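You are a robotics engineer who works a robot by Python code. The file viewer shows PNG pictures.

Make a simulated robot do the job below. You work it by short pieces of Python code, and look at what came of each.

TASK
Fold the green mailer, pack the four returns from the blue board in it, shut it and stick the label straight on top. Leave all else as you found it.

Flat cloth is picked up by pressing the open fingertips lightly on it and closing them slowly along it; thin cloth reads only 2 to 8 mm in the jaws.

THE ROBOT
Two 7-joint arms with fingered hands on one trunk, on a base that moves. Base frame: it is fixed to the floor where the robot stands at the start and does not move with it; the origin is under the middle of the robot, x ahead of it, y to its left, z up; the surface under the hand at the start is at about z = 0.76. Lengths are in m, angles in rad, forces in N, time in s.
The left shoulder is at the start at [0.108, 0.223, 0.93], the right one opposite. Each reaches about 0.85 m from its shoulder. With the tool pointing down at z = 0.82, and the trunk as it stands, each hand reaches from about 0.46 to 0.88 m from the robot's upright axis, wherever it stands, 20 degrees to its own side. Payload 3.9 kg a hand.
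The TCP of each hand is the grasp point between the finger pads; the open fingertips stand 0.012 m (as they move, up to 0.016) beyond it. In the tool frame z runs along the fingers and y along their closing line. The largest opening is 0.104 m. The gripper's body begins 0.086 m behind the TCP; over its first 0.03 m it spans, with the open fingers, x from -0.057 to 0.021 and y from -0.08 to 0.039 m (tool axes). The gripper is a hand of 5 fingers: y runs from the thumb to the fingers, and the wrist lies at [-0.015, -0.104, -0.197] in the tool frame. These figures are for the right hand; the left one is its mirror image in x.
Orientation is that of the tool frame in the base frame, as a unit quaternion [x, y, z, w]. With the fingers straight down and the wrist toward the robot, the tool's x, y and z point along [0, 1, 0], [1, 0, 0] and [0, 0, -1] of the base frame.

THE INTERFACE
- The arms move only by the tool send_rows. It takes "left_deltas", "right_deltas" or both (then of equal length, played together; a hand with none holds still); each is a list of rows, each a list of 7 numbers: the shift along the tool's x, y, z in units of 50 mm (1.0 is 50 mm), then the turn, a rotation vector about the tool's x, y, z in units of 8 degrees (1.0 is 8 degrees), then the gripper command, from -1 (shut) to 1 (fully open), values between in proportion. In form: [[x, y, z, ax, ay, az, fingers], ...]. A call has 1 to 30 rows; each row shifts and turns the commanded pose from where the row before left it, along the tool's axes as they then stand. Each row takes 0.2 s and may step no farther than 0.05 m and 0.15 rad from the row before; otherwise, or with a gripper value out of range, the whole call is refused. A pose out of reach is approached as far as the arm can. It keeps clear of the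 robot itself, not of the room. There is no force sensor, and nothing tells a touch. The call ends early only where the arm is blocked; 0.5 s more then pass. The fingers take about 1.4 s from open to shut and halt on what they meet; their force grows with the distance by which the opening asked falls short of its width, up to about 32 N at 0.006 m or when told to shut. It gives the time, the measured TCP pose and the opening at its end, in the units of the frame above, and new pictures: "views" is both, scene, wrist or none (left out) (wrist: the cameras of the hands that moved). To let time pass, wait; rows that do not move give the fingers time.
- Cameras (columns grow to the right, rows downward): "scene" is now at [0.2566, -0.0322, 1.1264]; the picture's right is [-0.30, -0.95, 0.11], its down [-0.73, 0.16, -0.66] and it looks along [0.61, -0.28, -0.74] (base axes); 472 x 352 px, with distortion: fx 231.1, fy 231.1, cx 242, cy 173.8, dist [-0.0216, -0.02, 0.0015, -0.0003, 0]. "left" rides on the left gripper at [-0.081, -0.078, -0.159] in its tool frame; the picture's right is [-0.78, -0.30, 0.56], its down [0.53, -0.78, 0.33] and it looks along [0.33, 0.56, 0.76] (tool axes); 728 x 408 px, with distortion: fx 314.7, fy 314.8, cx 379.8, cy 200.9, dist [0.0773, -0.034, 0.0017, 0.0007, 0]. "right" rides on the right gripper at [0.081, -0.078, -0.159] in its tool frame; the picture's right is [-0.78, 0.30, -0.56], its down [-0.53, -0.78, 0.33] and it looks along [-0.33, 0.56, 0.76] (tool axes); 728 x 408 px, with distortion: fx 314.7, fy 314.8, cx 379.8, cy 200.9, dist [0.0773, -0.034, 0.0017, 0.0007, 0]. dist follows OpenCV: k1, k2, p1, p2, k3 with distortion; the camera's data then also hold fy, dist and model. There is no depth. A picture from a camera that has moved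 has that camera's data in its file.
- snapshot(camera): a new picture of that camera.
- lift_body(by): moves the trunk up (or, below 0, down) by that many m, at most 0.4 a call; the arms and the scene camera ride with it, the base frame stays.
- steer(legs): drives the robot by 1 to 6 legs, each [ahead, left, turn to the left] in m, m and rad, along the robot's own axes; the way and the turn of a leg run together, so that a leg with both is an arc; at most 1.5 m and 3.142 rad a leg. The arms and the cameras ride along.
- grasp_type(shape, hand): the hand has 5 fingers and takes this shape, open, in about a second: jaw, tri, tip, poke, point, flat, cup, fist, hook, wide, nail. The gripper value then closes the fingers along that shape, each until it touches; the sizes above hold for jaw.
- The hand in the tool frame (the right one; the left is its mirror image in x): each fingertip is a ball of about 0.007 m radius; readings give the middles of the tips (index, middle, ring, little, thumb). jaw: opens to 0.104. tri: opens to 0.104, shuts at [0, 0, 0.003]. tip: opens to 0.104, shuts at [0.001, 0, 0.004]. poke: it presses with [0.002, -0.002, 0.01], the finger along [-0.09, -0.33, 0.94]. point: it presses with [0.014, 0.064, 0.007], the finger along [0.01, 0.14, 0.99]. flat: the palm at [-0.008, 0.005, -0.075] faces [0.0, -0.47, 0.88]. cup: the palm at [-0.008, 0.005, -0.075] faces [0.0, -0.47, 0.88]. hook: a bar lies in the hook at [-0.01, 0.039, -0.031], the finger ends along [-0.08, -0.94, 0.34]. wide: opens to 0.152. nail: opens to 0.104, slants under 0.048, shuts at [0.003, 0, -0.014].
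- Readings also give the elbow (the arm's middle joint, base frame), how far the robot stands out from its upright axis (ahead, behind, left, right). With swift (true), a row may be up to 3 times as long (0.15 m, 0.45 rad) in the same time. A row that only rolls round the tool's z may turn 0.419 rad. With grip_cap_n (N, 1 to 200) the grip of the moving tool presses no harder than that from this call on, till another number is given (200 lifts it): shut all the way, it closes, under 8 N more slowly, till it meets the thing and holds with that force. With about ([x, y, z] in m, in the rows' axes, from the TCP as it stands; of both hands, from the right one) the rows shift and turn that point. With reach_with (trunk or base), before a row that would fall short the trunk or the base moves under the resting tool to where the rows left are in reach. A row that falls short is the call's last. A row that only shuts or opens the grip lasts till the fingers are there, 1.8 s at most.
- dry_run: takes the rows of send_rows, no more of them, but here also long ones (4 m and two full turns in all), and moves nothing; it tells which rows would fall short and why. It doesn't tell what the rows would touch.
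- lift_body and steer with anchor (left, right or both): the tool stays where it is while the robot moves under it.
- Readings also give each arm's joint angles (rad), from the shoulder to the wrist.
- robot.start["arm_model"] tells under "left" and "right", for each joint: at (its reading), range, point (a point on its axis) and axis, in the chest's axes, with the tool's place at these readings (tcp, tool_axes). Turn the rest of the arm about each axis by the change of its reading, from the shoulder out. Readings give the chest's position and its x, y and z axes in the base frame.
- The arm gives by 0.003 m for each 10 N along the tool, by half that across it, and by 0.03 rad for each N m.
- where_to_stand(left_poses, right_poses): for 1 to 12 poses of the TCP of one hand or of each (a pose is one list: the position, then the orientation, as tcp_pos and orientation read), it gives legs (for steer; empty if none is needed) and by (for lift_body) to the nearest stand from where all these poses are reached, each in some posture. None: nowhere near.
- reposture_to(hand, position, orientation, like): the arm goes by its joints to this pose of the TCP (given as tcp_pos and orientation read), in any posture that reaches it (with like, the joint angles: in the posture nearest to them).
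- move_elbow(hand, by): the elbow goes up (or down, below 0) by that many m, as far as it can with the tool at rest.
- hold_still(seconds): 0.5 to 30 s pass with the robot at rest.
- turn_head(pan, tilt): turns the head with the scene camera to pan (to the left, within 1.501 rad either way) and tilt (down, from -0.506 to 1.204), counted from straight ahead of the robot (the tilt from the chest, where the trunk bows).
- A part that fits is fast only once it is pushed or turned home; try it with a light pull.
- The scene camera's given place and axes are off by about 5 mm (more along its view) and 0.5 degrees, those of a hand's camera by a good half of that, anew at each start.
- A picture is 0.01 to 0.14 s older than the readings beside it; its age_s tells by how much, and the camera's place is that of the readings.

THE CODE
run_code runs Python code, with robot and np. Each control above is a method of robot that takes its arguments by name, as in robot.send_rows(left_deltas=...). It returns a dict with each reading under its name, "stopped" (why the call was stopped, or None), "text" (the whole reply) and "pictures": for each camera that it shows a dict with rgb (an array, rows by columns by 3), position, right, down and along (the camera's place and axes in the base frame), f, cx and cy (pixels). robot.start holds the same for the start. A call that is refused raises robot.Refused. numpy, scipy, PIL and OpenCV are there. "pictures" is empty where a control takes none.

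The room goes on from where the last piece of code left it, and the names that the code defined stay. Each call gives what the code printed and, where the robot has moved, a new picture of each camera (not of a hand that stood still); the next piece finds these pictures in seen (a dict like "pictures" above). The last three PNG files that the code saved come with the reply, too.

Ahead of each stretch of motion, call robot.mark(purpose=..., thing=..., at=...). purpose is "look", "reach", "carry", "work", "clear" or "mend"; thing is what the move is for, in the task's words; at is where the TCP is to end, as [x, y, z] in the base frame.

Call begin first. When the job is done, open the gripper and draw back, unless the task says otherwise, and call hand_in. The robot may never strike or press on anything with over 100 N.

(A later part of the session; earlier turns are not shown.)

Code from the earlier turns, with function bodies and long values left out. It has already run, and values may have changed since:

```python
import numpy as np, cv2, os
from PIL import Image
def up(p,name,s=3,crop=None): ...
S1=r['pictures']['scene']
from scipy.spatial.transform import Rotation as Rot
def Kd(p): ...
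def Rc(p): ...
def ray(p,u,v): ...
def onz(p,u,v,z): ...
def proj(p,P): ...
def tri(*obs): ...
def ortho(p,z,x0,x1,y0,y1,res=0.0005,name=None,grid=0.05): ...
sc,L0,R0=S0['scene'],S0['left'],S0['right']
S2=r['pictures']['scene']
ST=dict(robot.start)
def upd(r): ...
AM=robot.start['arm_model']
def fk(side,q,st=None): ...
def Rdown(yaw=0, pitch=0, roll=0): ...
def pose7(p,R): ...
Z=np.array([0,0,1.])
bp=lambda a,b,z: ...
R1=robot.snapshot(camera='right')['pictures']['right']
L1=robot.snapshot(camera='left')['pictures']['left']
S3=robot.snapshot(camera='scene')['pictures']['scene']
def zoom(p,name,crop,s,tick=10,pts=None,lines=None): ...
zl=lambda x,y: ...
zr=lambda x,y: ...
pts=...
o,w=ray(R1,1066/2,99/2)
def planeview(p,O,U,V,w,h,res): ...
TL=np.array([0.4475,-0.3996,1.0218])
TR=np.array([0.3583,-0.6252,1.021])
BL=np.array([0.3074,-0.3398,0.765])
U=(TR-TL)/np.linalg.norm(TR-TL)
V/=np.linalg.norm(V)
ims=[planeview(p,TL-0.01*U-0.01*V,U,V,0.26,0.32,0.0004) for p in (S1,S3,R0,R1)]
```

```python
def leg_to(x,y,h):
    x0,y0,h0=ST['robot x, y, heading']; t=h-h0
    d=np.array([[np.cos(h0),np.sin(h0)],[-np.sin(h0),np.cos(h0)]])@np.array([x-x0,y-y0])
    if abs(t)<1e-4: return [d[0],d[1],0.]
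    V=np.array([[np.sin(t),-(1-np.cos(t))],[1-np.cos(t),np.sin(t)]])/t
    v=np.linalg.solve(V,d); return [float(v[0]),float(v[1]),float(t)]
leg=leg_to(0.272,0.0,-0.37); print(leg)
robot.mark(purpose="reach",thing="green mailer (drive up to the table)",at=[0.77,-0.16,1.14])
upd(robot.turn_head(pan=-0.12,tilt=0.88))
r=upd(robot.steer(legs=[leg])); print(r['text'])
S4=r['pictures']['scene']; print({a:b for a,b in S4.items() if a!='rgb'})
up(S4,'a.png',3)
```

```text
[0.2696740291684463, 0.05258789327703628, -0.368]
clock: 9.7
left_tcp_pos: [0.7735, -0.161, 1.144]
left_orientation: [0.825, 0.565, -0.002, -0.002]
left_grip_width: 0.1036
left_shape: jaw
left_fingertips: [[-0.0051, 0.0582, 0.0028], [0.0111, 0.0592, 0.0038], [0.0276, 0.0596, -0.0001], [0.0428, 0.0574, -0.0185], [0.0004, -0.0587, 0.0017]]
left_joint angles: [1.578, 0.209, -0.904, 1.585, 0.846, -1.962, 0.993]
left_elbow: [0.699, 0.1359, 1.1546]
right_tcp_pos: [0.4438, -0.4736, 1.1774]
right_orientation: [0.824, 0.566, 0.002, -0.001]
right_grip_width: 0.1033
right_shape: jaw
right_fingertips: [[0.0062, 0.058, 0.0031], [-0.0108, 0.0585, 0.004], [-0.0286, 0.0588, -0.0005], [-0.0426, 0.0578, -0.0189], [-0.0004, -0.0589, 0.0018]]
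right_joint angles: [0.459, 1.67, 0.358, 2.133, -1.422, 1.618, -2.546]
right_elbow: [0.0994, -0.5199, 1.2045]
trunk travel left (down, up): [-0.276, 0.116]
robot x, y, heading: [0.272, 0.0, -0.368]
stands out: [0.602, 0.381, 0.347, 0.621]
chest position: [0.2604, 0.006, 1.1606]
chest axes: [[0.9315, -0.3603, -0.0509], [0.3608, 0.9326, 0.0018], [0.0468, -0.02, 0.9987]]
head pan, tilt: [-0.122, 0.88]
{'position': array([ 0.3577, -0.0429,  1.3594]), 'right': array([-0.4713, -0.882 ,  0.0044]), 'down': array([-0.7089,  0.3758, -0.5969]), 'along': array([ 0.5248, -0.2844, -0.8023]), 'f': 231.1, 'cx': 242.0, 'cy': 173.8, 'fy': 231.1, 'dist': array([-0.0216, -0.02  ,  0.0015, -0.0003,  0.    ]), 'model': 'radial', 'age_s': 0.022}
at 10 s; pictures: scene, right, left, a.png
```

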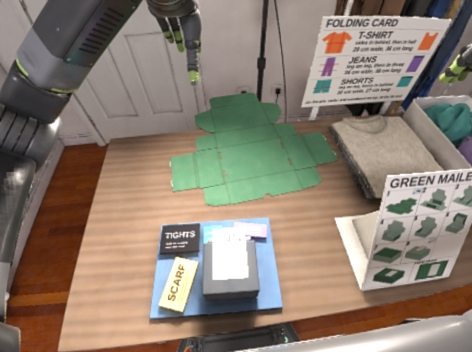

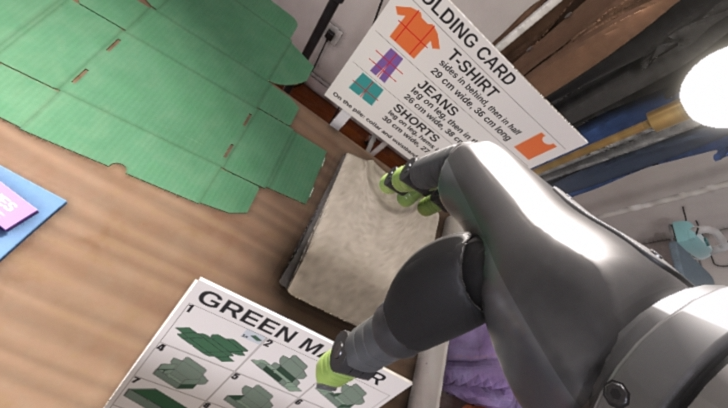

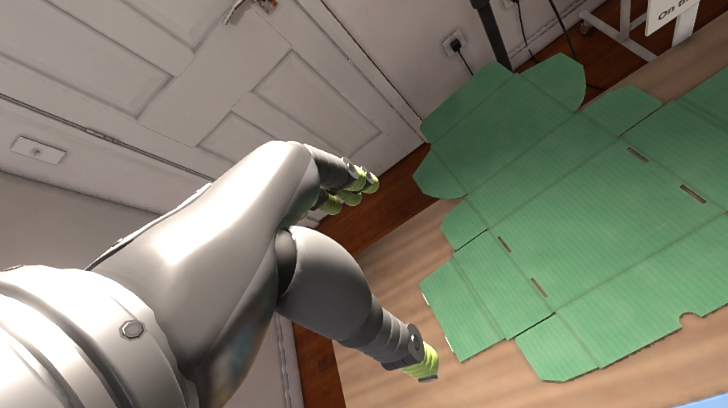

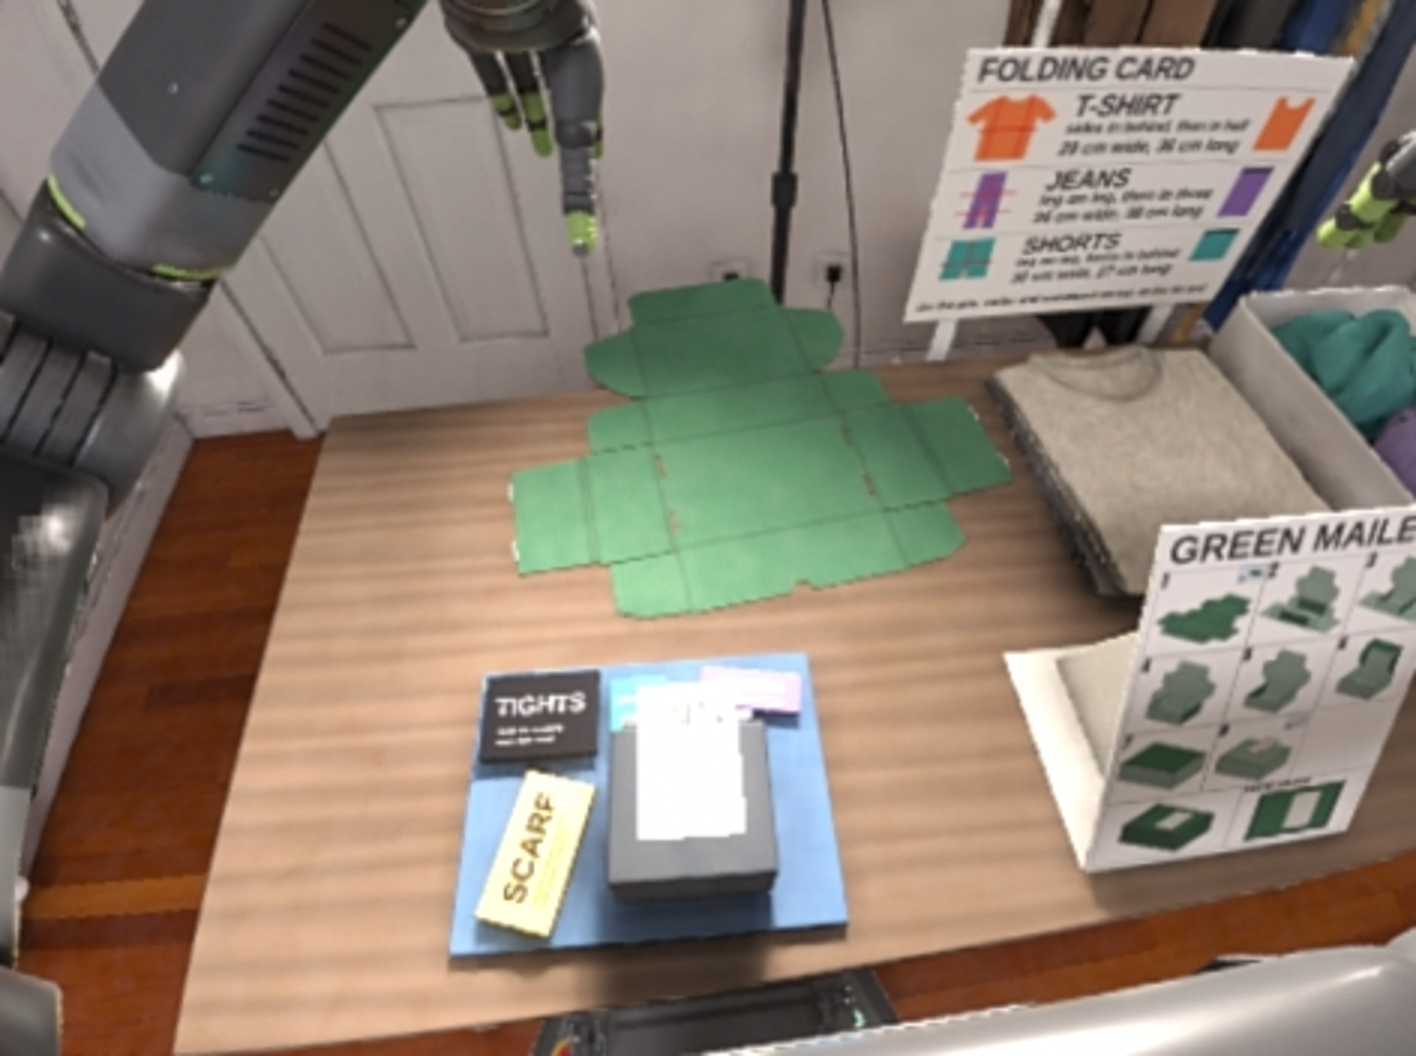

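```python
L2=seen['left'];R2=seen['right']
zoom(L2,'a.png',(400,40,728,400),4)
zoom(R2,'b.png',(0,0,340,230),4)
zoom(S4,'c.png',(150,85,350,215),7)
```

```text
at 10 s; pictures: a.png, b.png, c.png
```

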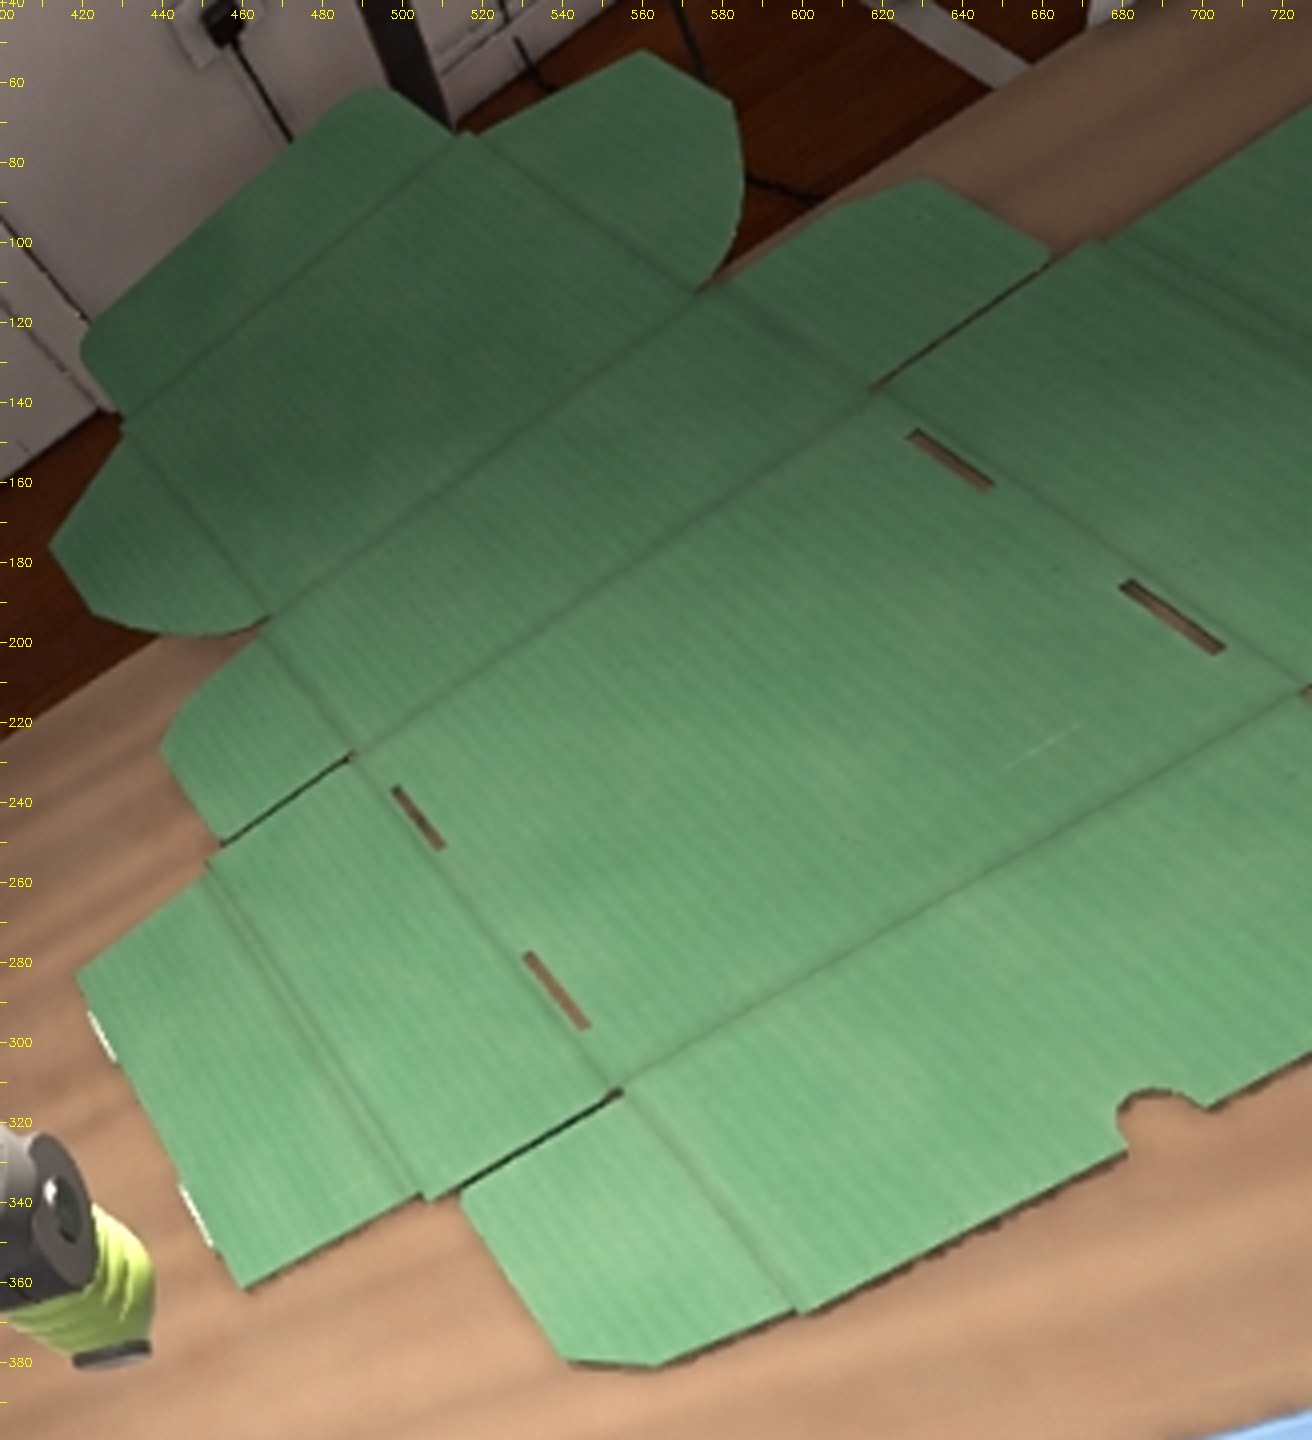

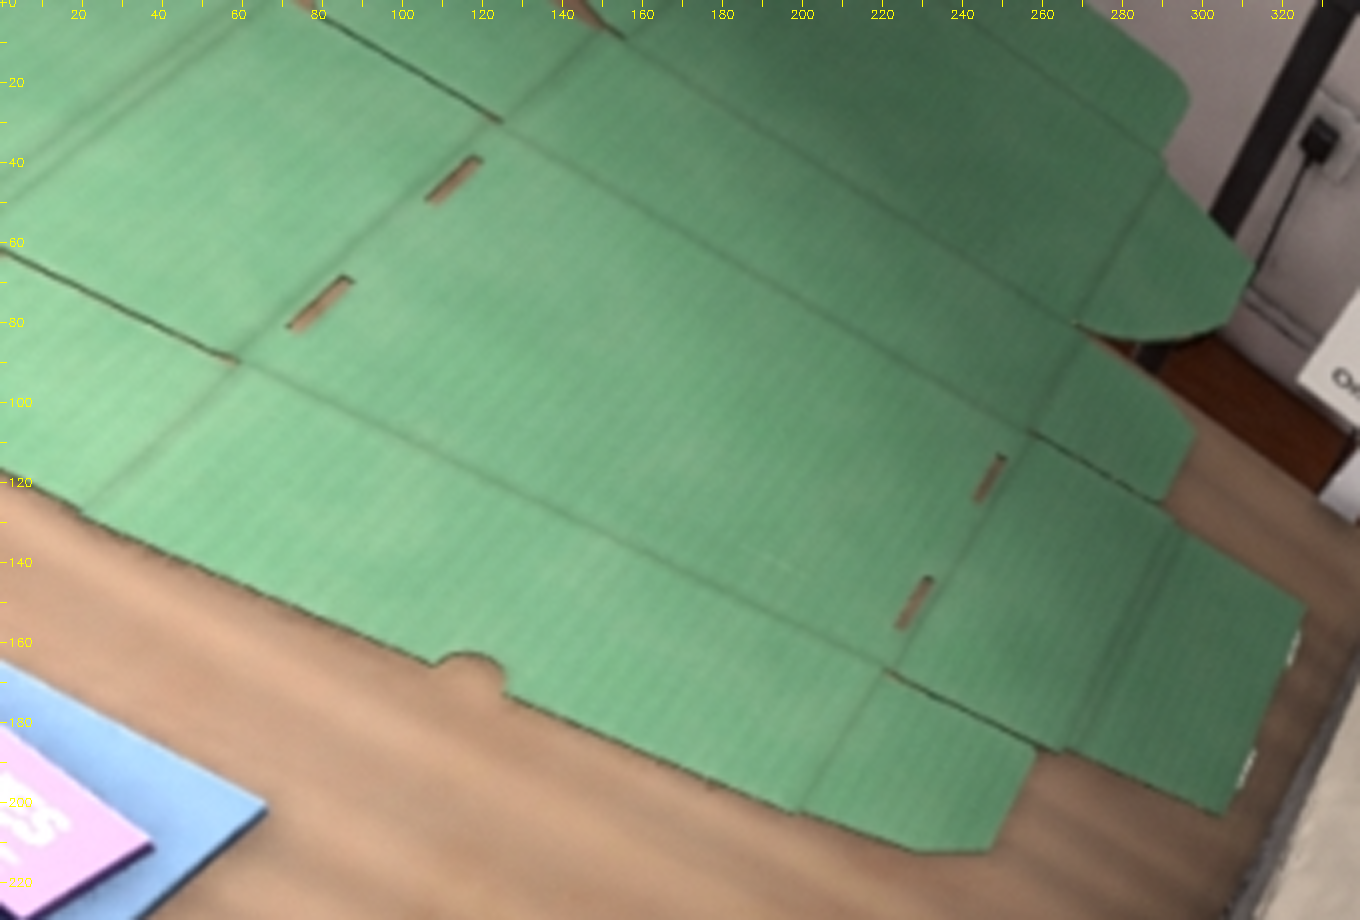

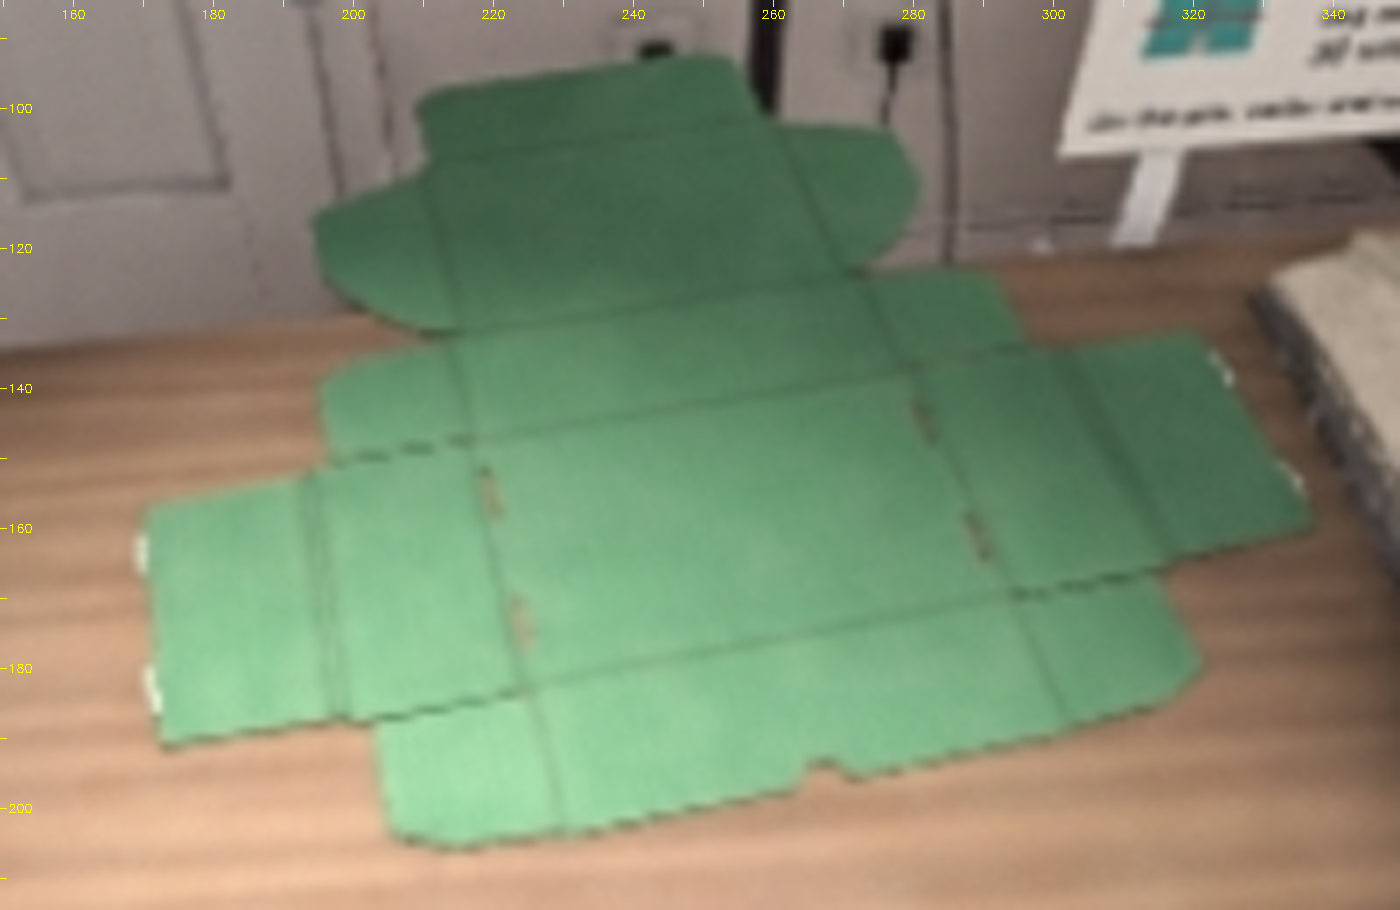

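```python
from scipy.optimize import least_squares
def zz(p,c,s): return lambda x,y:(c[0]+(x+.5)/s-.5,c[1]+(y+.5)/s-.5)
fl1=zz(L1,(450,0),5); fr1=zz(R1,(180,0),5); fl2=zz(L2,(400,40),4); fr2=zz(R2,(0,0),4); fs4=zz(S4,(150,85),7); fl0=zz(L0,(400,0),4); fr0=zz(R0,(230,0),5); f3=zz(sc,(0,0),3)
# name: (key, sa, sb)
M0={'cor':(0.077,0.115),'slot':(0.04,0.11),'inner':(0.072,0.275),'outer':(0.077,0.196),'earc':(0.13,0.19),'ftop':(0.155,0.115),'notch':(0.155,0.012),'lidh':(0.157,0.108),'wingf':(0.29,0.177),'tuck':(0.31,0.105),'tab':(0.04,0.277)}
OB=[]
def ob(cam,p,f,L):
    for k,sa,sb,x,y in L: OB.append((cam,p,k,sa,sb,f(x,y)))
ob('left',L1,fl1,[('cor',-1,1,607,640),('cor',1,1,456,314),('slot',-1,1,579,550),('slot',1,1,500,381),('inner',-1,1,119,810),('inner',1,1,45,538),('outer',-1,1,349,741),('earc',-1,1,427,869),('earc',1,1,224,308),('ftop',-1,1,703,832),('notch',-1,1,1139,692),('notch',-1,-1,1251,657),('lidh',1,1,415,164),('wingf',1,1,174,85),('tab',-1,1,94,750),('tab',1,1,53,594)])
ob('right',R1,fr1,[('cor',-1,1,381,405),('cor',1,1,621,280),('cor',-1,-1,777,818),('cor',1,-1,948,651),('slot',-1,1,452,380),('slot',1,1,574,315),('slot',-1,-1,813,767),('slot',1,-1,906,682),('inner',-1,1,80,70),('inner',-1,-1,1026,1059),('outer',-1,1,229,251),('earc',-1,1,127,316),('earc',-1,-1,812,1008),('ftop',-1,1,241,484),('notch',-1,1,441,686),('notch',-1,-1,483,731),('lidh',1,1,726,241),('lidh',1,-1,1016,571),('wingf',1,1,765,70),('wingf',1,-1,1183,566),('tuck',1,-1,1128,452),('tuck',1,1,888,164),('tab',-1,1,137,46),('tab',-1,-1,1058,1025)])
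ob('left',L2,fl2,[('cor',-1,1,623,1091),('cor',1,1,354,755),('cor',1,-1,871,389),('slot',-1,1,557,990),('slot',1,1,418,819),('slot',1,-1,950,460),('slot',-1,-1,1172,617),('inner',-1,1,245,1288),('inner',1,1,75,975),('outer',-1,1,427,1201),('outer',1,1,206,861),('outer',1,-1,1094,240),('earc',-1,1,567,1359),('earc',1,1,159,748),('earc',1,-1,925,177),('ftop',-1,1,802,1314),('notch',-1,1,1128,1150),('notch',-1,-1,1207,1106),('lidh',1,1,271,616),('lidh',1,-1,695,292),('wingf',1,1,48,546),('wingf',1,-1,644,49),('tuck',1,1,126,420),('tuck',1,-1,457,136),('tab',-1,1,196,1216),('tab',1,1,102,1037)])
ob('right',R2,fr2,[('cor',-1,1,241,361),('cor',1,1,503,122),('cor',-1,-1,886,671),('cor',1,-1,1029,432),('slot',-1,1,320,304),('slot',1,1,454,180),('slot',-1,-1,915,603),('slot',1,-1,990,478),('inner',-1,-1,1223,815),('inner',1,-1,1308,607),('outer',-1,-1,1060,753),('earc',-1,-1,989,851),('earc',1,-1,1197,433),('ftop',-1,1,81,514),('ftop',-1,-1,797,814),('notch',-1,1,434,664),('notch',-1,-1,504,694),('lidh',1,1,626,39),('lidh',1,-1,1076,324),('wingf',1,-1,1256,267),('tuck',1,-1,1162,152),('tab',-1,-1,1246,768),('tab',1,-1,1294,648)])
ob('left',L0,fl0,[('cor',-1,1,631,166),('slot',-1,1,605,76),('inner',-1,1,124,411),('inner',1,1,68,152),('outer',-1,1,355,309),('earc',-1,1,433,431),('ftop',-1,1,731,354),('notch',-1,1,1251,130),('tab',-1,1,104,356),('tab',1,1,73,207)])
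ob('right',R0,fr0,[('cor',-1,1,285,14),('cor',-1,-1,772,575),('cor',1,-1,955,404),('slot',-1,-1,813,521),('slot',1,-1,909,432),('earc',-1,-1,828,814),('ftop',-1,1,111,75),('notch',-1,1,371,370),('notch',-1,-1,427,430),('lidh',1,-1,1018,321),('wingf',1,-1,1196,341),('tuck',1,-1,1126,203)])
ob('scene',S4,fs4,[('cor',-1,1,527,691),('cor',1,1,475,439),('cor',-1,-1,1008,595),('cor',1,-1,903,369),('slot',-1,1,523,623),('slot',1,1,490,493),('slot',-1,-1,977,537),('slot',1,-1,924,420),('inner',-1,1,161,749),('inner',1,1,146,508),('inner',-1,-1,1316,524),('inner',1,-1,1197,328),('earc',-1,1,390,836),('earc',-1,-1,1204,666),('wingf',1,1,311,215),('wingf',1,-1,889,129),('tab',-1,1,153,690),('tab',1,1,141,553)])
ob('scene',sc,f3,[('slot',-1,1,690,340),('slot',1,1,689,294),('slot',-1,-1,924,356),('slot',1,-1,906,311),('inner',-1,1,502,350),('inner',1,1,521,267),('inner',-1,-1,1091,386),('earc',-1,1,603,405),('earc',-1,-1,1028,428)])
ob('scene',S1,f3,[('slot',-1,1,128,444),('slot',1,1,118,389),('slot',-1,-1,425,410),('slot',1,-1,396,367),('inner',-1,-1,596,410),('earc',-1,1,9,549),('earc',-1,-1,543,457)])
keys=list(M0); cams=['left','right','scene']
def corr(p,c):
    R=Rc(p); U_,_,Vt=np.linalg.svd(R); R=U_@Vt
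    q=dict(p); q['position']=np.array(p['position'])+R@c[:3]; R=R@Rot.from_rotvec(c[3:]).as_matrix()
    q['right'],q['down'],q['along']=R.T; return q
def res(x):
    c=x[:3];t=x[3]; A=np.array([np.cos(t),np.sin(t),0]);B=np.array([-np.sin(t),np.cos(t),0])
    cc={n:x[4+6*i:10+6*i] for i,n in enumerate(cams)}; m=x[22:].reshape(-1,2); out=[]; cache={}
    for cam,p,k,sa,sb,uv in OB:
        if id(p) not in cache: cache[id(p)]=corr(p,cc[cam])
        a,b=m[keys.index(k)]; out+=list((proj(cache[id(p)],c+sa*a*A+sb*b*B)[0]-uv)/0.6)
    for n in cams:
        s=1 if n=='scene' else 0.6
        out+=list(cc[n][:3]/(0.004*s))+list(cc[n][3:]/(0.007*s))
    return np.array(out)
x0=np.r_[0.789,-0.32,0.762,-0.25,np.zeros(18),np.array(list(M0.values())).ravel()]
sol=least_squares(res,x0,loss='soft_l1'); x=sol.x
print('rms px',np.sqrt(np.mean(res(x)[:-18]**2))*0.6); print(x[:3],np.degrees(x[3]))
CC={n:x[4+6*i:10+6*i] for i,n in enumerate(cams)}; print(CC)
print({k:v for k,v in zip(keys,x[22:].reshape(-1,2))})
print('sd',np.sqrt(np.diag(np.linalg.inv(sol.jac.T@sol.jac)))[:22])
```

```text
rms px 0.42364719338025447
[ 0.7892 -0.3198  0.7614] -14.557864472705603
{'left': array([ 0.0004,  0.0016, -0.0016,  0.005 , -0.0011, -0.0006]), 'right': array([ 0.0037, -0.0025,  0.0041, -0.0028, -0.0051, -0.0034]), 'scene': array([-0.0031, -0.0018, -0.0062, -0.0028, -0.0002, -0.0031])}
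{'cor': array([0.0784, 0.116 ]), 'slot': array([0.0405, 0.112 ]), 'inner': array([0.0703, 0.2787]), 'outer': array([0.0774, 0.1966]), 'earc': array([0.1368, 0.1869]), 'ftop': array([0.1548, 0.1155]), 'notch': array([0.1552, 0.0117]), 'lidh': array([0.157 , 0.1083]), 'wingf': array([0.2733, 0.1757]), 'tuck': array([0.3055, 0.1029]), 'tab': array([0.0403, 0.2814])}
sd [0.0015 0.0016 0.0022 0.002  0.0017 0.0019 0.0017 0.002  0.0016 0.0016 0.0021 0.0015 0.0017 0.0018 0.0021 0.0019 0.0027 0.0025 0.0014 0.003  0.0032 0.002 ]
at 10 s; pictures: none, as the robot has not moved
```

```python
BOX={'c':np.array([0.7892,-0.3198,0.759]),'yaw':-14.56}
def AB():
    t=np.radians(BOX['yaw']); return np.array([np.cos(t),np.sin(t),0]),np.array([-np.sin(t),np.cos(t),0])
def bp(a,b,z):
    A,B=AB(); return BOX['c']+a*A+b*B+z*Z
def tob(P):
    A,B=AB(); d=np.array(P)-BOX['c']; return np.stack([d@A,d@B,d@Z],-1)
def Rb(yaw=0,pitch=0,roll=0): return Rdown(BOX['yaw']+yaw,pitch,roll)
def meas(s): return np.array(ST[s+'_tcp_pos']),Rot.from_quat(ST[s+'_orientation']).as_matrix()
CMD={s:[*meas(s),1.0] for s in('left','right')}
def tips(s):
    p,R=meas(s); return np.array(ST[s+'_fingertips'])@R.T+p
def gv(w): return float(np.clip(2*w/0.104-1,-1,1))
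def interp(start,wps,vmax=0.045,wmax=0.14):
    """wps: list of (p,R,g[,n or dict]) ; straight pieces; returns list of (p,R,g)"""
    out=[]; p0,R0_,g0=start
    for w in wps:
        p,R,g=w[:3]; p=p0 if p is None else np.array(p,float); R=R0_ if R is None else R; g=g0 if g is None else g
        rv=Rot.from_matrix(R0_.T@R).as_rotvec()
        n=max(1,int(np.ceil(np.linalg.norm(p-p0)/vmax-1e-9)),int(np.ceil(np.linalg.norm(rv)/wmax-1e-9)),w[3] if len(w)>3 else 1)
        for i in range(1,n+1):
            t=i/n; out.append((p0+(p-p0)*t,R0_@Rot.from_rotvec(rv*t).as_matrix(),g0+(g-g0)*t))
        p0,R0_,g0=p,R,g
    return out
def torows(start,path):
    rows=[];p0,R0_,_=start
    for p,R,g in path:
        rows.append([*(R0_.T@(p-p0)/0.05),*(Rot.from_matrix(R0_.T@R).as_rotvec()/np.radians(8)),float(np.clip(g,-1,1))]); p0,R0_=p,R
    return [[float(v) for v in r] for r in rows]
def ikstep(s,q,p,R,st=None,iters=30):
    rg=np.array(AM[s]['range']); q=np.array(q,float)
    for _ in range(iters):
        t,T,pts,ax=fk(s,q,st); e=np.r_[p-t,0.3*Rot.from_matrix(R@T.T).as_rotvec()]
        if np.linalg.norm(e)<2e-4: break
        J=np.vstack([np.cross(ax,t-pts).T,0.3*ax.T]); free=np.ones(7,bool)
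        for _2 in range(3):
            Jf=J*free; dq=Jf.T@np.linalg.solve(Jf@Jf.T+1e-4*np.eye(6),e)
            hit=free&(((q+dq)<rg[:,0]-1e-6)|((q+dq)>rg[:,1]+1e-6))
            if not hit.any(): break
            free&=~hit
        q=np.clip(q+dq*min(1,0.3/max(1e-9,np.abs(dq).max())),rg[:,0],rg[:,1])
    return q,np.linalg.norm(e)
def segd(P,Q,U,V,n=14):
    a=np.linspace(P,Q,n)[:,None];b=np.linspace(U,V,n)[None]; return np.linalg.norm(a-b,axis=2).min()
CARD=(np.array([0.4475,-0.3996,1.022]),np.array([0.3583,-0.6252,1.022]),np.array([0.3074,-0.3398,0.765]))
def cardclear(s,q):
    t,T,pts,_=fk(s,q); ch=[pts[1],pts[3],pts[5],t]
    return min(segd(ch[i],ch[i+1],CARD[0],CARD[j]) for i in range(3) for j in(1,2))
def sim(s,path,q=None,show=True,every=4):
    q=ST[s+'_joint angles'] if q is None else q
    for i,(p,R,g) in enumerate(path):
        q,e=ikstep(s,q,p,R)
        if show and (i%every==every-1 or i==len(path)-1 or e>2e-3): print(i,'q',np.round(q,2),'err %.4f'%e,'elbow',np.round(fk(s,q)[2][3],3),'card %.3f'%cardclear(s,q) if s=='right' else '')
    return q
def dry(left=None,right=None):
    kw={}
    for s,pa in(('left',left),('right',right)):
        if pa: kw[s+'_deltas']=torows(CMD[s],pa)[:30]
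    if len(kw)==2:
        n=max(map(len,kw.values()))
        for k in kw: kw[k]+=[[0,0,0,0,0,0,kw[k][-1][6]]]*(n-len(kw[k]))
    print(robot.dry_run(**kw)['text'])
pl=interp(CMD['left'],[(bp(0.02,0.04,0.06),Rb(-40,10),-1),(bp(0.02,0.04,0.013),None,-1)])
sim('left',pl); dry(left=pl)
pr=interp(CMD['right'],[(bp(-0.16,-0.05,0.33),Rb(10,15),0),(bp(-0.16,-0.05,0.01),None,0),(bp(-0.04,-0.05,0.06),Rb(10,0),0)])
sim('right',pr,every=2); dry(right=pr)
```

```text
3 q [ 1.28  0.23 -1.07  1.56  0.67 -1.46  0.81] err 0.0000 elbow [0.685 0.146 1.06 ] 
7 q [ 1.09  0.13 -1.2   1.16  0.64 -0.83  0.46] err 0.0001 elbow [0.651 0.12  0.998] 
9 q [ 1.03  0.1  -1.22  1.05  0.61 -0.72  0.44] err 0.0000 elbow [0.639 0.114 0.982] 
every row is in reach
left fingertips at the last pose, as now bent (base frame): [[0.848, -0.336, 0.781], [0.862, -0.327, 0.78], [0.876, -0.318, 0.784], [0.885, -0.304, 0.802], [0.786, -0.239, 0.761]]
1 q [ 0.22  1.86  0.36  2.24 -1.45  1.2  -2.44] err 0.0001 elbow [ 0.104 -0.506  1.26 ] card 0.140
3 q [-0.07  2.07  0.45  2.31 -1.63  0.85 -2.21] err 0.0001 elbow [ 0.149 -0.492  1.319] card 0.152
5 q [-0.37  2.27  0.57  2.3  -2.    0.66 -1.84] err 0.0002 elbow [ 0.224 -0.479  1.352] card 0.187
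7 q [-0.65  2.22  0.6   2.35 -2.44  0.72 -1.57] err 0.0000 elbow [ 0.26  -0.503  1.308] card 0.138
9 q [-0.97  2.21  0.65  2.33 -2.8   0.8  -1.4 ] err 0.0000 elbow [ 0.293 -0.519  1.252] card 0.094
10 q [-0.97  2.3   0.58  2.27 -2.8   0.75 -1.34] err 0.0249 elbow [ 0.317 -0.508  1.262] card 0.090
11 q [-0.97  2.41  0.5   2.22 -2.8   0.71 -1.24] err 0.0506 elbow [ 0.346 -0.492  1.275] card 0.087
12 q [-0.97  2.56  0.43  2.17 -2.8   0.68 -1.1 ] err 0.0773 elbow [ 0.383 -0.465  1.289] card 0.093
13 q [-0.97  2.56  0.39  2.14 -2.8   0.62 -1.11] err 0.1065 elbow [ 0.382 -0.465  1.288] card 0.084
14 q [-0.97  2.56  0.38  2.05 -2.8   0.51 -1.12] err 0.0809 elbow [ 0.382 -0.465  1.288] card 0.088
15 q [-0.97  2.56  0.38  1.96 -2.8   0.4  -1.13] err 0.0700 elbow [ 0.382 -0.465  1.288] card 0.099
16 q [-0.97  2.56  0.43  1.85 -2.43  0.31 -1.49] err 0.0780 elbow [ 0.383 -0.464  1.289] card 0.128
right hand would fall short: row 11, 12, 13, 14 (row 11: joint 1, 5 at its end (1 is at the shoulder); short by 0.012 m and 0.0 rad; another posture of the arm reaches the last pose; with reach_with the robot looks for a place from which the rows are in reach)
right fingertips at the last pose, as now bent (base frame): [[0.795, -0.355, 0.816], [0.795, -0.372, 0.816], [0.793, -0.389, 0.82], [0.79, -0.404, 0.839], [0.678, -0.352, 0.817]]
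at 10 s; pictures: scene
```

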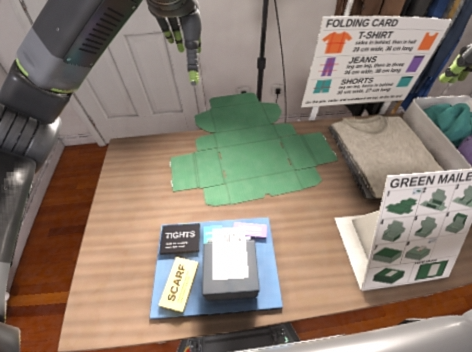

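```python
def family(s,p,R,n=150,st=None,seed=0):
    rg=np.array(AM[s]['range']); rs=np.random.RandomState(seed); sols=[]
    for _ in range(n):
        q,e=ikstep(s,rg[:,0]+rs.rand(7)*(rg[:,1]-rg[:,0]),p,R,st,iters=40)
        if e<1e-3 and all(np.linalg.norm(q-k)>0.3 for k in sols): sols.append(q)
    return sols
def showfam(s,p,R,n=150,minmarg=0.1):
    rg=np.array(AM[s]['range'])
    for q in sorted(family(s,p,R,n),key=lambda q:(q[5]>0,q[0])):
        m=np.minimum(q-rg[:,0],rg[:,1]-q).min()
        if m>minmarg: print(np.round(q,2),'margin %.2f'%m,'elbow',np.round(fk(s,q)[2][3],3),'card %.3f'%cardclear(s,q))
showfam('right',bp(-0.16,-0.05,0.01),Rb(10,15),200)
```

```text
[-0.03  0.14 -0.03  2.06  0.31 -1.08 -0.2 ] margin 0.45 elbow [ 0.194 -0.252  0.833] card 0.064
[-0.01 -0.16  0.17  2.06  0.29 -1.17 -0.54] margin 0.24 elbow [ 0.234 -0.167  0.834] card 0.080
[ 0.05  0.53 -0.34  2.06  0.28 -0.95  0.29] margin 0.45 elbow [ 0.175 -0.369  0.872] card 0.031
[ 0.23  0.8  -0.66  2.06  0.2  -0.87  0.69] margin 0.45 elbow [ 0.189 -0.445  0.927] card 0.017
[ 0.7   1.   -1.28  2.06  0.06 -0.82  1.2 ] margin 0.45 elbow [ 0.233 -0.505  1.008] card 0.016
[ 0.92  1.02 -1.55  2.06  0.01 -0.82  1.37] margin 0.45 elbow [ 0.254 -0.516  1.037] card 0.013
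[ 1.11  1.01 -1.79  2.06 -0.04 -0.82  1.53] margin 0.45 elbow [ 0.273 -0.522  1.062] card 0.012
[ 1.42  0.93 -2.17  2.06 -0.12 -0.83  1.8 ] margin 0.40 elbow [ 0.313 -0.523  1.107] card 0.006
at 10 s; pictures: none, as the robot has not moved
```

```python
def cam(p,name): return corr(p,CC[name])
S2c,S3c,scc=cam(S2,'scene'),cam(S3,'scene'),cam(sc,'scene')
for p,uv in((S2c,(503/3,388/3)),(S2c,(512/3,372/3)),(S3c,(371/2,378/2)),(S3c,(378/2,370/2)),(scc,(355/3,958/3)),(scc,(364/3,935/3))): print(onz(p,*uv,0.0))
print('top',tri((S2c,250/3,130/3),(S3c,303/2,263/2)), tri((S2c,172/3,110/3),(S3c,271/2,254/2)))
zoom(S2,'a.png',(40,20,200,150),6)
def stand(x,y,h,lift=0.2):
    pit=max(0,0.355-1.522*lift); Rz=Rot.from_euler('z',h).as_matrix(); Cm=Rz@Rot.from_euler('y',pit).as_matrix()
    c=np.array([x,y,0])+Rz@np.array([-0.028+0.296*np.sin(pit),0,0.666+lift+0.296*np.cos(pit)])
    return {'chest axes':Cm.T,'chest position':c}
print(stand(0.272,0,-0.368),ST['chest position'])
def swivel_family(s,p,R,st=None,q0=None):
    rg=np.array(AM[s]['range']); sg=1 if s=='left' else -1
    q,e=ikstep(s,q0 if q0 is not None else [0.8,0.3,-1.0,1.4,0.5*sg*sg,-0.8,0.4],p,R,st,iters=80)
    if e>1e-3: return []
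    out=[q]
    for d in(1,-1):
        qq=q.copy(); prev=None
        for _ in range(40):
            t,T,pts,ax=fk(s,qq,st); J=np.vstack([np.cross(ax,t-pts).T,0.3*ax.T]); nv=np.linalg.svd(J)[2][-1]
            if prev is None: nv*=d*np.sign(nv[2])
            elif nv@prev<0: nv=-nv
            prev=nv; qq=qq+0.25*nv
            if (qq<rg[:,0]+0.03).any() or (qq>rg[:,1]-0.03).any(): break
            qq,e=ikstep(s,qq,p,R,st)
            if e>1e-3: break
            out=out+[qq] if d==1 else [qq]+out
    return out
def cardclear(s,q,st=None):
    t,T,pts,_=fk(s,q,st); ch=[pts[1],pts[3],pts[5],t]
    return min(segd(ch[i],ch[i+1],CARD[0],CARD[j],20) for i in range(3) for j in(1,2))
def showsw(s,p,R,st=None,q0=None,ev=2):
    for q in swivel_family(s,p,R,st,q0)[::ev]: print(np.round(q,2),'elbow',np.round(fk(s,q,st)[2][3],3),'card %.3f'%cardclear(s,q,st))
for nm,st in(('t.16',stand(0.295,0.066,-0.368)),('t.16 high',stand(0.295,0.066,-0.368,0.3))):
  for P,R in((bp(-0.16,-0.05,0.01),Rb(10,15)),(bp(0,-0.05,0.01),Rb(10,0)),(bp(-0.05,-0.1,0.03),Rb(70,10))):
    print(nm,P); showsw('right',P,R,st,[0.3,0.3,-0.3,1.8,0.3,-0.9,0.2])
```

```text
[0.5253 0.2865 0.    ]
[ 0.55    0.2705 -0.    ]
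[0.526  0.2908 0.    ]
[0.5497 0.2691 0.    ]
[0.5275 0.284  0.    ]
[0.5536 0.2721 0.    ]
top (array([0.5076, 0.2507, 0.6862]), [0.00030853871011257217, 0.000308538710112974]) (array([0.5377, 0.3105, 0.6752]), [0.00024192263429963858, 0.00024192263429976461])
{'chest axes': array([[ 0.9319, -0.3593, -0.0506],
       [ 0.3598,  0.933 ,  0.    ],
       [ 0.0472, -0.0182,  0.9987]]), 'chest position': array([0.2598, 0.0047, 1.1616])} [0.2604, 0.006, 1.1606]
t.16 [ 0.6218 -0.328   0.769 ]
[ 1.66  1.01 -2.48  2.01 -0.31 -0.67  2.04] elbow [ 0.312 -0.469  1.152] card 0.024
[ 1.42  1.12 -2.17  2.01 -0.19 -0.62  1.77] elbow [ 0.277 -0.473  1.119] card 0.023
[ 1.16  1.17 -1.83  2.01 -0.08 -0.61  1.55] elbow [ 0.252 -0.47   1.091] card 0.021
[ 0.87  1.18 -1.49  2.01  0.03 -0.6   1.34] elbow [ 0.231 -0.463  1.065] card 0.023
[ 0.59  1.15 -1.15  2.01  0.13 -0.61  1.13] elbow [ 0.212 -0.452  1.037] card 0.024
[ 0.34  1.08 -0.83  2.01  0.25 -0.64  0.89] elbow [ 0.193 -0.435  1.004] card 0.026
[ 0.13  0.94 -0.53  2.01  0.37 -0.7   0.61] elbow [ 0.177 -0.404  0.963] card 0.031
[ 0.    0.74 -0.28  2.01  0.47 -0.8   0.29] elbow [ 0.168 -0.356  0.915] card 0.040
[-0.05  0.48 -0.06  2.01  0.53 -0.93 -0.04] elbow [ 0.176 -0.288  0.869] card 0.055
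[-0.03  0.2   0.15  2.01  0.52 -1.09 -0.36] elbow [ 0.208 -0.21   0.839] card 0.074
[ 0.04 -0.09  0.36  2.01  0.47 -1.24 -0.66] elbow [ 0.26  -0.135  0.833] card 0.082
[ 0.17 -0.34  0.59  2.01  0.37 -1.37 -0.95] elbow [ 0.325 -0.077  0.852] card 0.082
t.16 [ 0.7766 -0.3682  0.769 ]
[ 1.69  0.56 -2.41  1.3   1.2  -0.27  0.93] elbow [ 0.445 -0.404  1.166] card 0.106
[ 1.52  0.67 -2.06  1.3   1.16 -0.45  0.72] elbow [ 0.417 -0.422  1.124] card 0.071
[ 1.3   0.72 -1.68  1.3   1.07 -0.61  0.56] elbow [ 0.394 -0.426  1.078] card 0.034
[ 1.08  0.71 -1.3   1.3   0.96 -0.76  0.41] elbow [ 0.379 -0.417  1.032] card 0.006
[ 0.88  0.63 -0.93  1.3   0.83 -0.91  0.25] elbow [ 0.37  -0.394  0.986] card 0.008
[ 0.73  0.49 -0.58  1.3   0.68 -1.06  0.07] elbow [ 0.37  -0.356  0.942] card 0.023
[ 0.63  0.3  -0.25  1.3   0.49 -1.18 -0.14] elbow [ 0.382 -0.305  0.909] card 0.066
[ 0.61  0.09  0.06  1.3   0.27 -1.27 -0.37] elbow [ 0.406 -0.246  0.895] card 0.123
[ 0.66 -0.13  0.36  1.3   0.05 -1.31 -0.61] elbow [ 0.439 -0.191  0.904] card 0.171
[ 0.76 -0.31  0.68  1.3  -0.17 -1.29 -0.84] elbow [ 0.474 -0.147  0.932] card 0.197
t.16 [ 0.7157 -0.404   0.789 ]
[ 1.44  0.72 -2.02  0.85  2.82 -1.02 -1.77] elbow [ 0.4   -0.43   1.107] card 0.060
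[ 1.3   0.75 -1.67  0.85  2.52 -1.07 -1.66] elbow [ 0.386 -0.431  1.08 ] card 0.036
[ 1.15  0.74 -1.32  0.85  2.23 -1.15 -1.56] elbow [ 0.377 -0.426  1.051] card 0.013
[ 1.02  0.7  -0.96  0.85  1.94 -1.26 -1.5 ] elbow [ 0.374 -0.414  1.021] card 0.013
[ 0.91  0.61 -0.6   0.85  1.65 -1.39 -1.47] elbow [ 0.378 -0.395  0.993] card 0.026
[ 0.84  0.49 -0.26  0.85  1.34 -1.53 -1.48] elbow [ 0.391 -0.369  0.97 ] card 0.002
[ 0.83  0.35  0.07  0.85  1.03 -1.67 -1.53] elbow [ 0.411 -0.339  0.956] card 0.035
[ 0.86  0.22  0.38  0.85  0.69 -1.78 -1.63] elbow [ 0.437 -0.31   0.955] card 0.069
[ 0.93  0.1   0.68  0.85  0.35 -1.85 -1.76] elbow [ 0.464 -0.286  0.965] card 0.095
[ 1.03  0.01  0.99  0.85  0.01 -1.88 -1.91] elbow [ 0.489 -0.27   0.986] card 0.113
[ 1.14 -0.04  1.29  0.85 -0.33 -1.86 -2.05] elbow [ 0.51  -0.261  1.015] card 0.122
[ 1.27 -0.06  1.6   0.85 -0.67 -1.79 -2.18] elbow [ 0.525 -0.262  1.048] card 0.129
[ 1.41 -0.03  1.93  0.85 -1.   -1.68 -2.28] elbow [ 0.533 -0.273  1.084] card 0.133
[ 1.53  0.04  2.25  0.85 -1.32 -1.54 -2.34] elbow [ 0.53  -0.292  1.117] card 0.134
t.16 high [ 0.6218 -0.328   0.769 ]
[ 1.31  0.82 -2.43  1.68 -0.57 -0.68  2.36] elbow [ 0.348 -0.439  1.189] card 0.033
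[ 1.1   0.93 -2.1   1.68 -0.51 -0.58  2.09] elbow [ 0.304 -0.445  1.16 ] card 0.031
[ 0.87  0.98 -1.77  1.68 -0.41 -0.51  1.82] elbow [ 0.27  -0.442  1.132] card 0.032
[ 0.64  0.98 -1.45  1.68 -0.28 -0.47  1.55] elbow [ 0.242 -0.432  1.106] card 0.032
[ 0.43  0.95 -1.16  1.68 -0.12 -0.44  1.25] elbow [ 0.219 -0.417  1.08 ] card 0.036
[ 0.25  0.89 -0.89  1.68  0.06 -0.44  0.92] elbow [ 0.199 -0.396  1.054] card 0.039
[ 0.11  0.78 -0.64  1.68  0.25 -0.46  0.57] elbow [ 0.183 -0.367  1.025] card 0.044
[-0.    0.64 -0.41  1.68  0.42 -0.52  0.21] elbow [ 0.173 -0.328  0.995] card 0.051
[-0.07  0.45 -0.18  1.68  0.54 -0.62 -0.14] elbow [ 0.173 -0.274  0.965] card 0.061
[-0.09  0.21  0.06  1.68  0.59 -0.76 -0.48] elbow [ 0.192 -0.208  0.942] card 0.073
[-0.04 -0.04  0.31  1.68  0.57 -0.91 -0.79] elbow [ 0.233 -0.141  0.934] card 0.081
[ 0.07 -0.27  0.58  1.68  0.5  -1.05 -1.08] elbow [ 0.289 -0.087  0.946] card 0.082
t.16 high [ 0.7766 -0.3682  0.769 ]
[ 1.34  0.41 -2.37  0.91  1.56 -0.12  0.55] elbow [ 0.457 -0.36   1.18 ] card 0.124
[ 1.21  0.49 -2.    0.91  1.34 -0.28  0.46] elbow [ 0.431 -0.373  1.151] card 0.096
[ 1.05  0.53 -1.61  0.91  1.17 -0.43  0.32] elbow [ 0.408 -0.374  1.117] card 0.068
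[ 0.89  0.5  -1.22  0.91  1.   -0.57  0.17] elbow [ 0.392 -0.361  1.082] card 0.049
[ 0.75  0.43 -0.84  0.91  0.82 -0.69 -0.  ] elbow [ 0.382 -0.337  1.049] card 0.054
[ 0.65  0.31 -0.47  0.91  0.62 -0.8  -0.18] elbow [ 0.382 -0.302  1.022] card 0.077
[ 0.6   0.15 -0.11  0.91  0.42 -0.89 -0.39] elbow [ 0.394 -0.261  1.007] card 0.108
[ 0.61 -0.01  0.25  0.91  0.2  -0.95 -0.6 ] elbow [ 0.414 -0.219  1.006] card 0.140
[ 0.68 -0.16  0.61  0.91 -0.02 -0.96 -0.81] elbow [ 0.442 -0.185  1.02 ] card 0.164
[ 0.79 -0.27  0.97  0.91 -0.24 -0.94 -1.02] elbow [ 0.47  -0.162  1.046] card 0.180
[ 0.94 -0.33  1.35  0.91 -0.44 -0.88 -1.22] elbow [ 0.497 -0.155  1.08 ] card 0.191
[ 1.1  -0.34  1.72  0.91 -0.64 -0.8  -1.41] elbow [ 0.518 -0.161  1.117] card 0.196
[ 1.25 -0.29  2.1   0.91 -0.83 -0.69 -1.59] elbow [ 0.531 -0.181  1.153] card 0.197
[ 1.37 -0.18  2.47  0.91 -1.02 -0.55 -1.77] elbow [ 0.535 -0.213  1.184] card 0.194
t.16 high [ 0.7157 -0.404   0.789 ]
at 10 s; pictures: a.png
```

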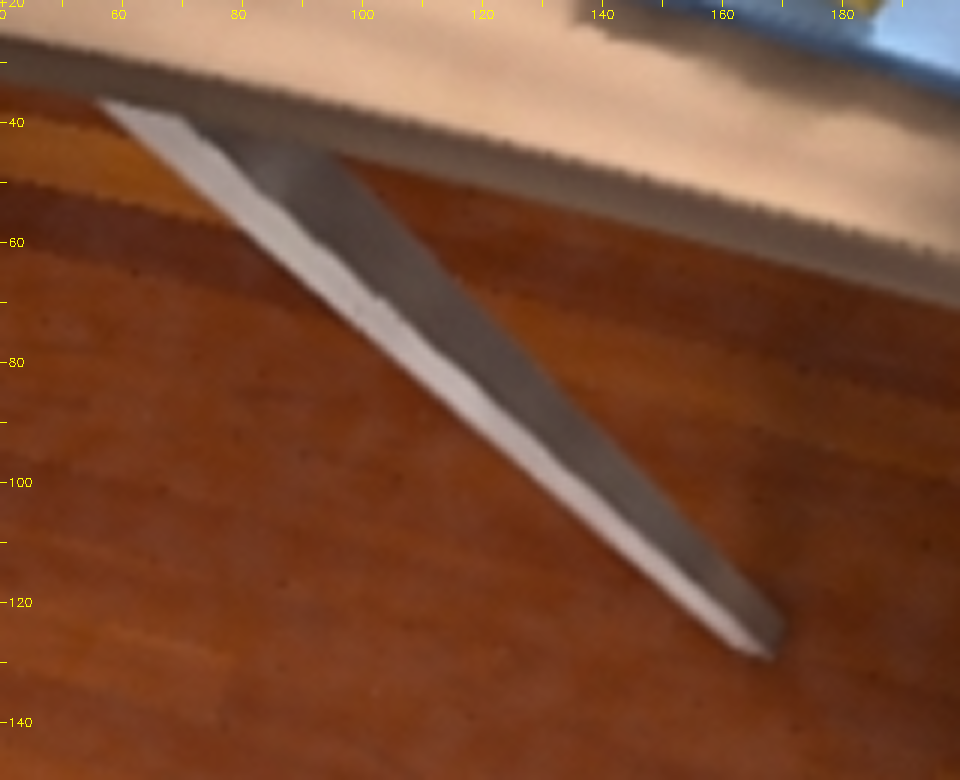

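```python
TLc,TRc,BLc=CARD; BRc=BLc+(TRc-TLc)
def rectpts(O,U,V,n=16,m=16): return np.array([O+U*i+V*j for i in np.linspace(0,1,n) for j in np.linspace(0,1,m)])
CARDP=rectpts(TLc,TRc-TLc,BLc-TLc,20,22)
L1c,L0c,R1c,R0c=cam(L1,'left'),cam(L0,'left'),cam(R1,'right'),cam(R0,'right'); S4c=cam(S4,'scene')
print('printer NL',tri((L1c,1129/2,682/2),(L0c,1066/2,682/2),(R1c,40/2,143/2)))
print('printer NR',tri((L1c,1411/2,701/2),(R1c,168/2,300/2),(R0c,98/2,68/2)))
print('printer FR',tri((L1c,1350/2,484/2),(L0c,1448/2,330/2),(R1c,338/2,243/2)))
print('printer FL',tri((L1c,1099/2,500/2),(L0c,1029/2,396/2),(R1c,237/2,106/2)))
print('label',[tri((L1c,*a),(L0c,*b),(R1c,*c)) for a,b,c in(((1162/2,636/2),(1118/2,598/2),(112/2,154/2)),((1339/2,640/2),(1434/2,599/2),(196/2,255/2)),((1279/2,431/2),(1319/2,255/2),(368/2,208/2)),((1127/2,445/2),(1072/2,309/2),(303/2,120/2)))])
print('sign TL',tri((R1c,1066/2,99/2),(S4c,969/3,48/3)),'TR',tri((R1c,1316/2,453/2),(S4c,1354/3,58/3)))
```

```text
printer NL (array([ 0.4658, -0.0073,  0.8372]), [0.0008105854522252543, 0.0008045408073511253, 0.0016046335443629768])
printer NR (array([ 0.4182, -0.1162,  0.8396]), [0.002571605758520723, 0.0019092786892013188, 0.0010609523471002973])
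printer FR (array([ 0.5125, -0.1593,  0.844 ]), [0.0001672857733839313, 0.00013070966073741637, 5.798465742611156e-05])
printer FL (array([ 0.5643, -0.0525,  0.8391]), [0.0015387395520126581, 0.0006078995399782416, 0.002108866430682089])
label [(array([ 0.4813, -0.0376,  0.8437]), [0.0017910078068470935, 0.00033198985379716945, 0.0015400079452264773]), (array([ 0.4509, -0.1079,  0.841 ]), [0.0019678388894564702, 0.0004650110397879568, 0.0024308062148867987]), (array([ 0.5542, -0.1543,  0.8395]), [0.0011620534072318298, 0.0012733429040195034, 0.00046736202908147136]), (array([ 0.5859, -0.0852,  0.842 ]), [0.000779322353069997, 0.0006281075457390449, 0.000424147916479616])]
sign TL (array([ 0.8789, -0.5663,  1.1302]), [0.0005441858535441855, 0.0005441858535446274]) TR (array([ 0.7302, -0.9564,  1.1319]), [0.0007966181223768227, 0.0007966181223768415])
at 10 s; pictures: none, as the robot has not moved
```

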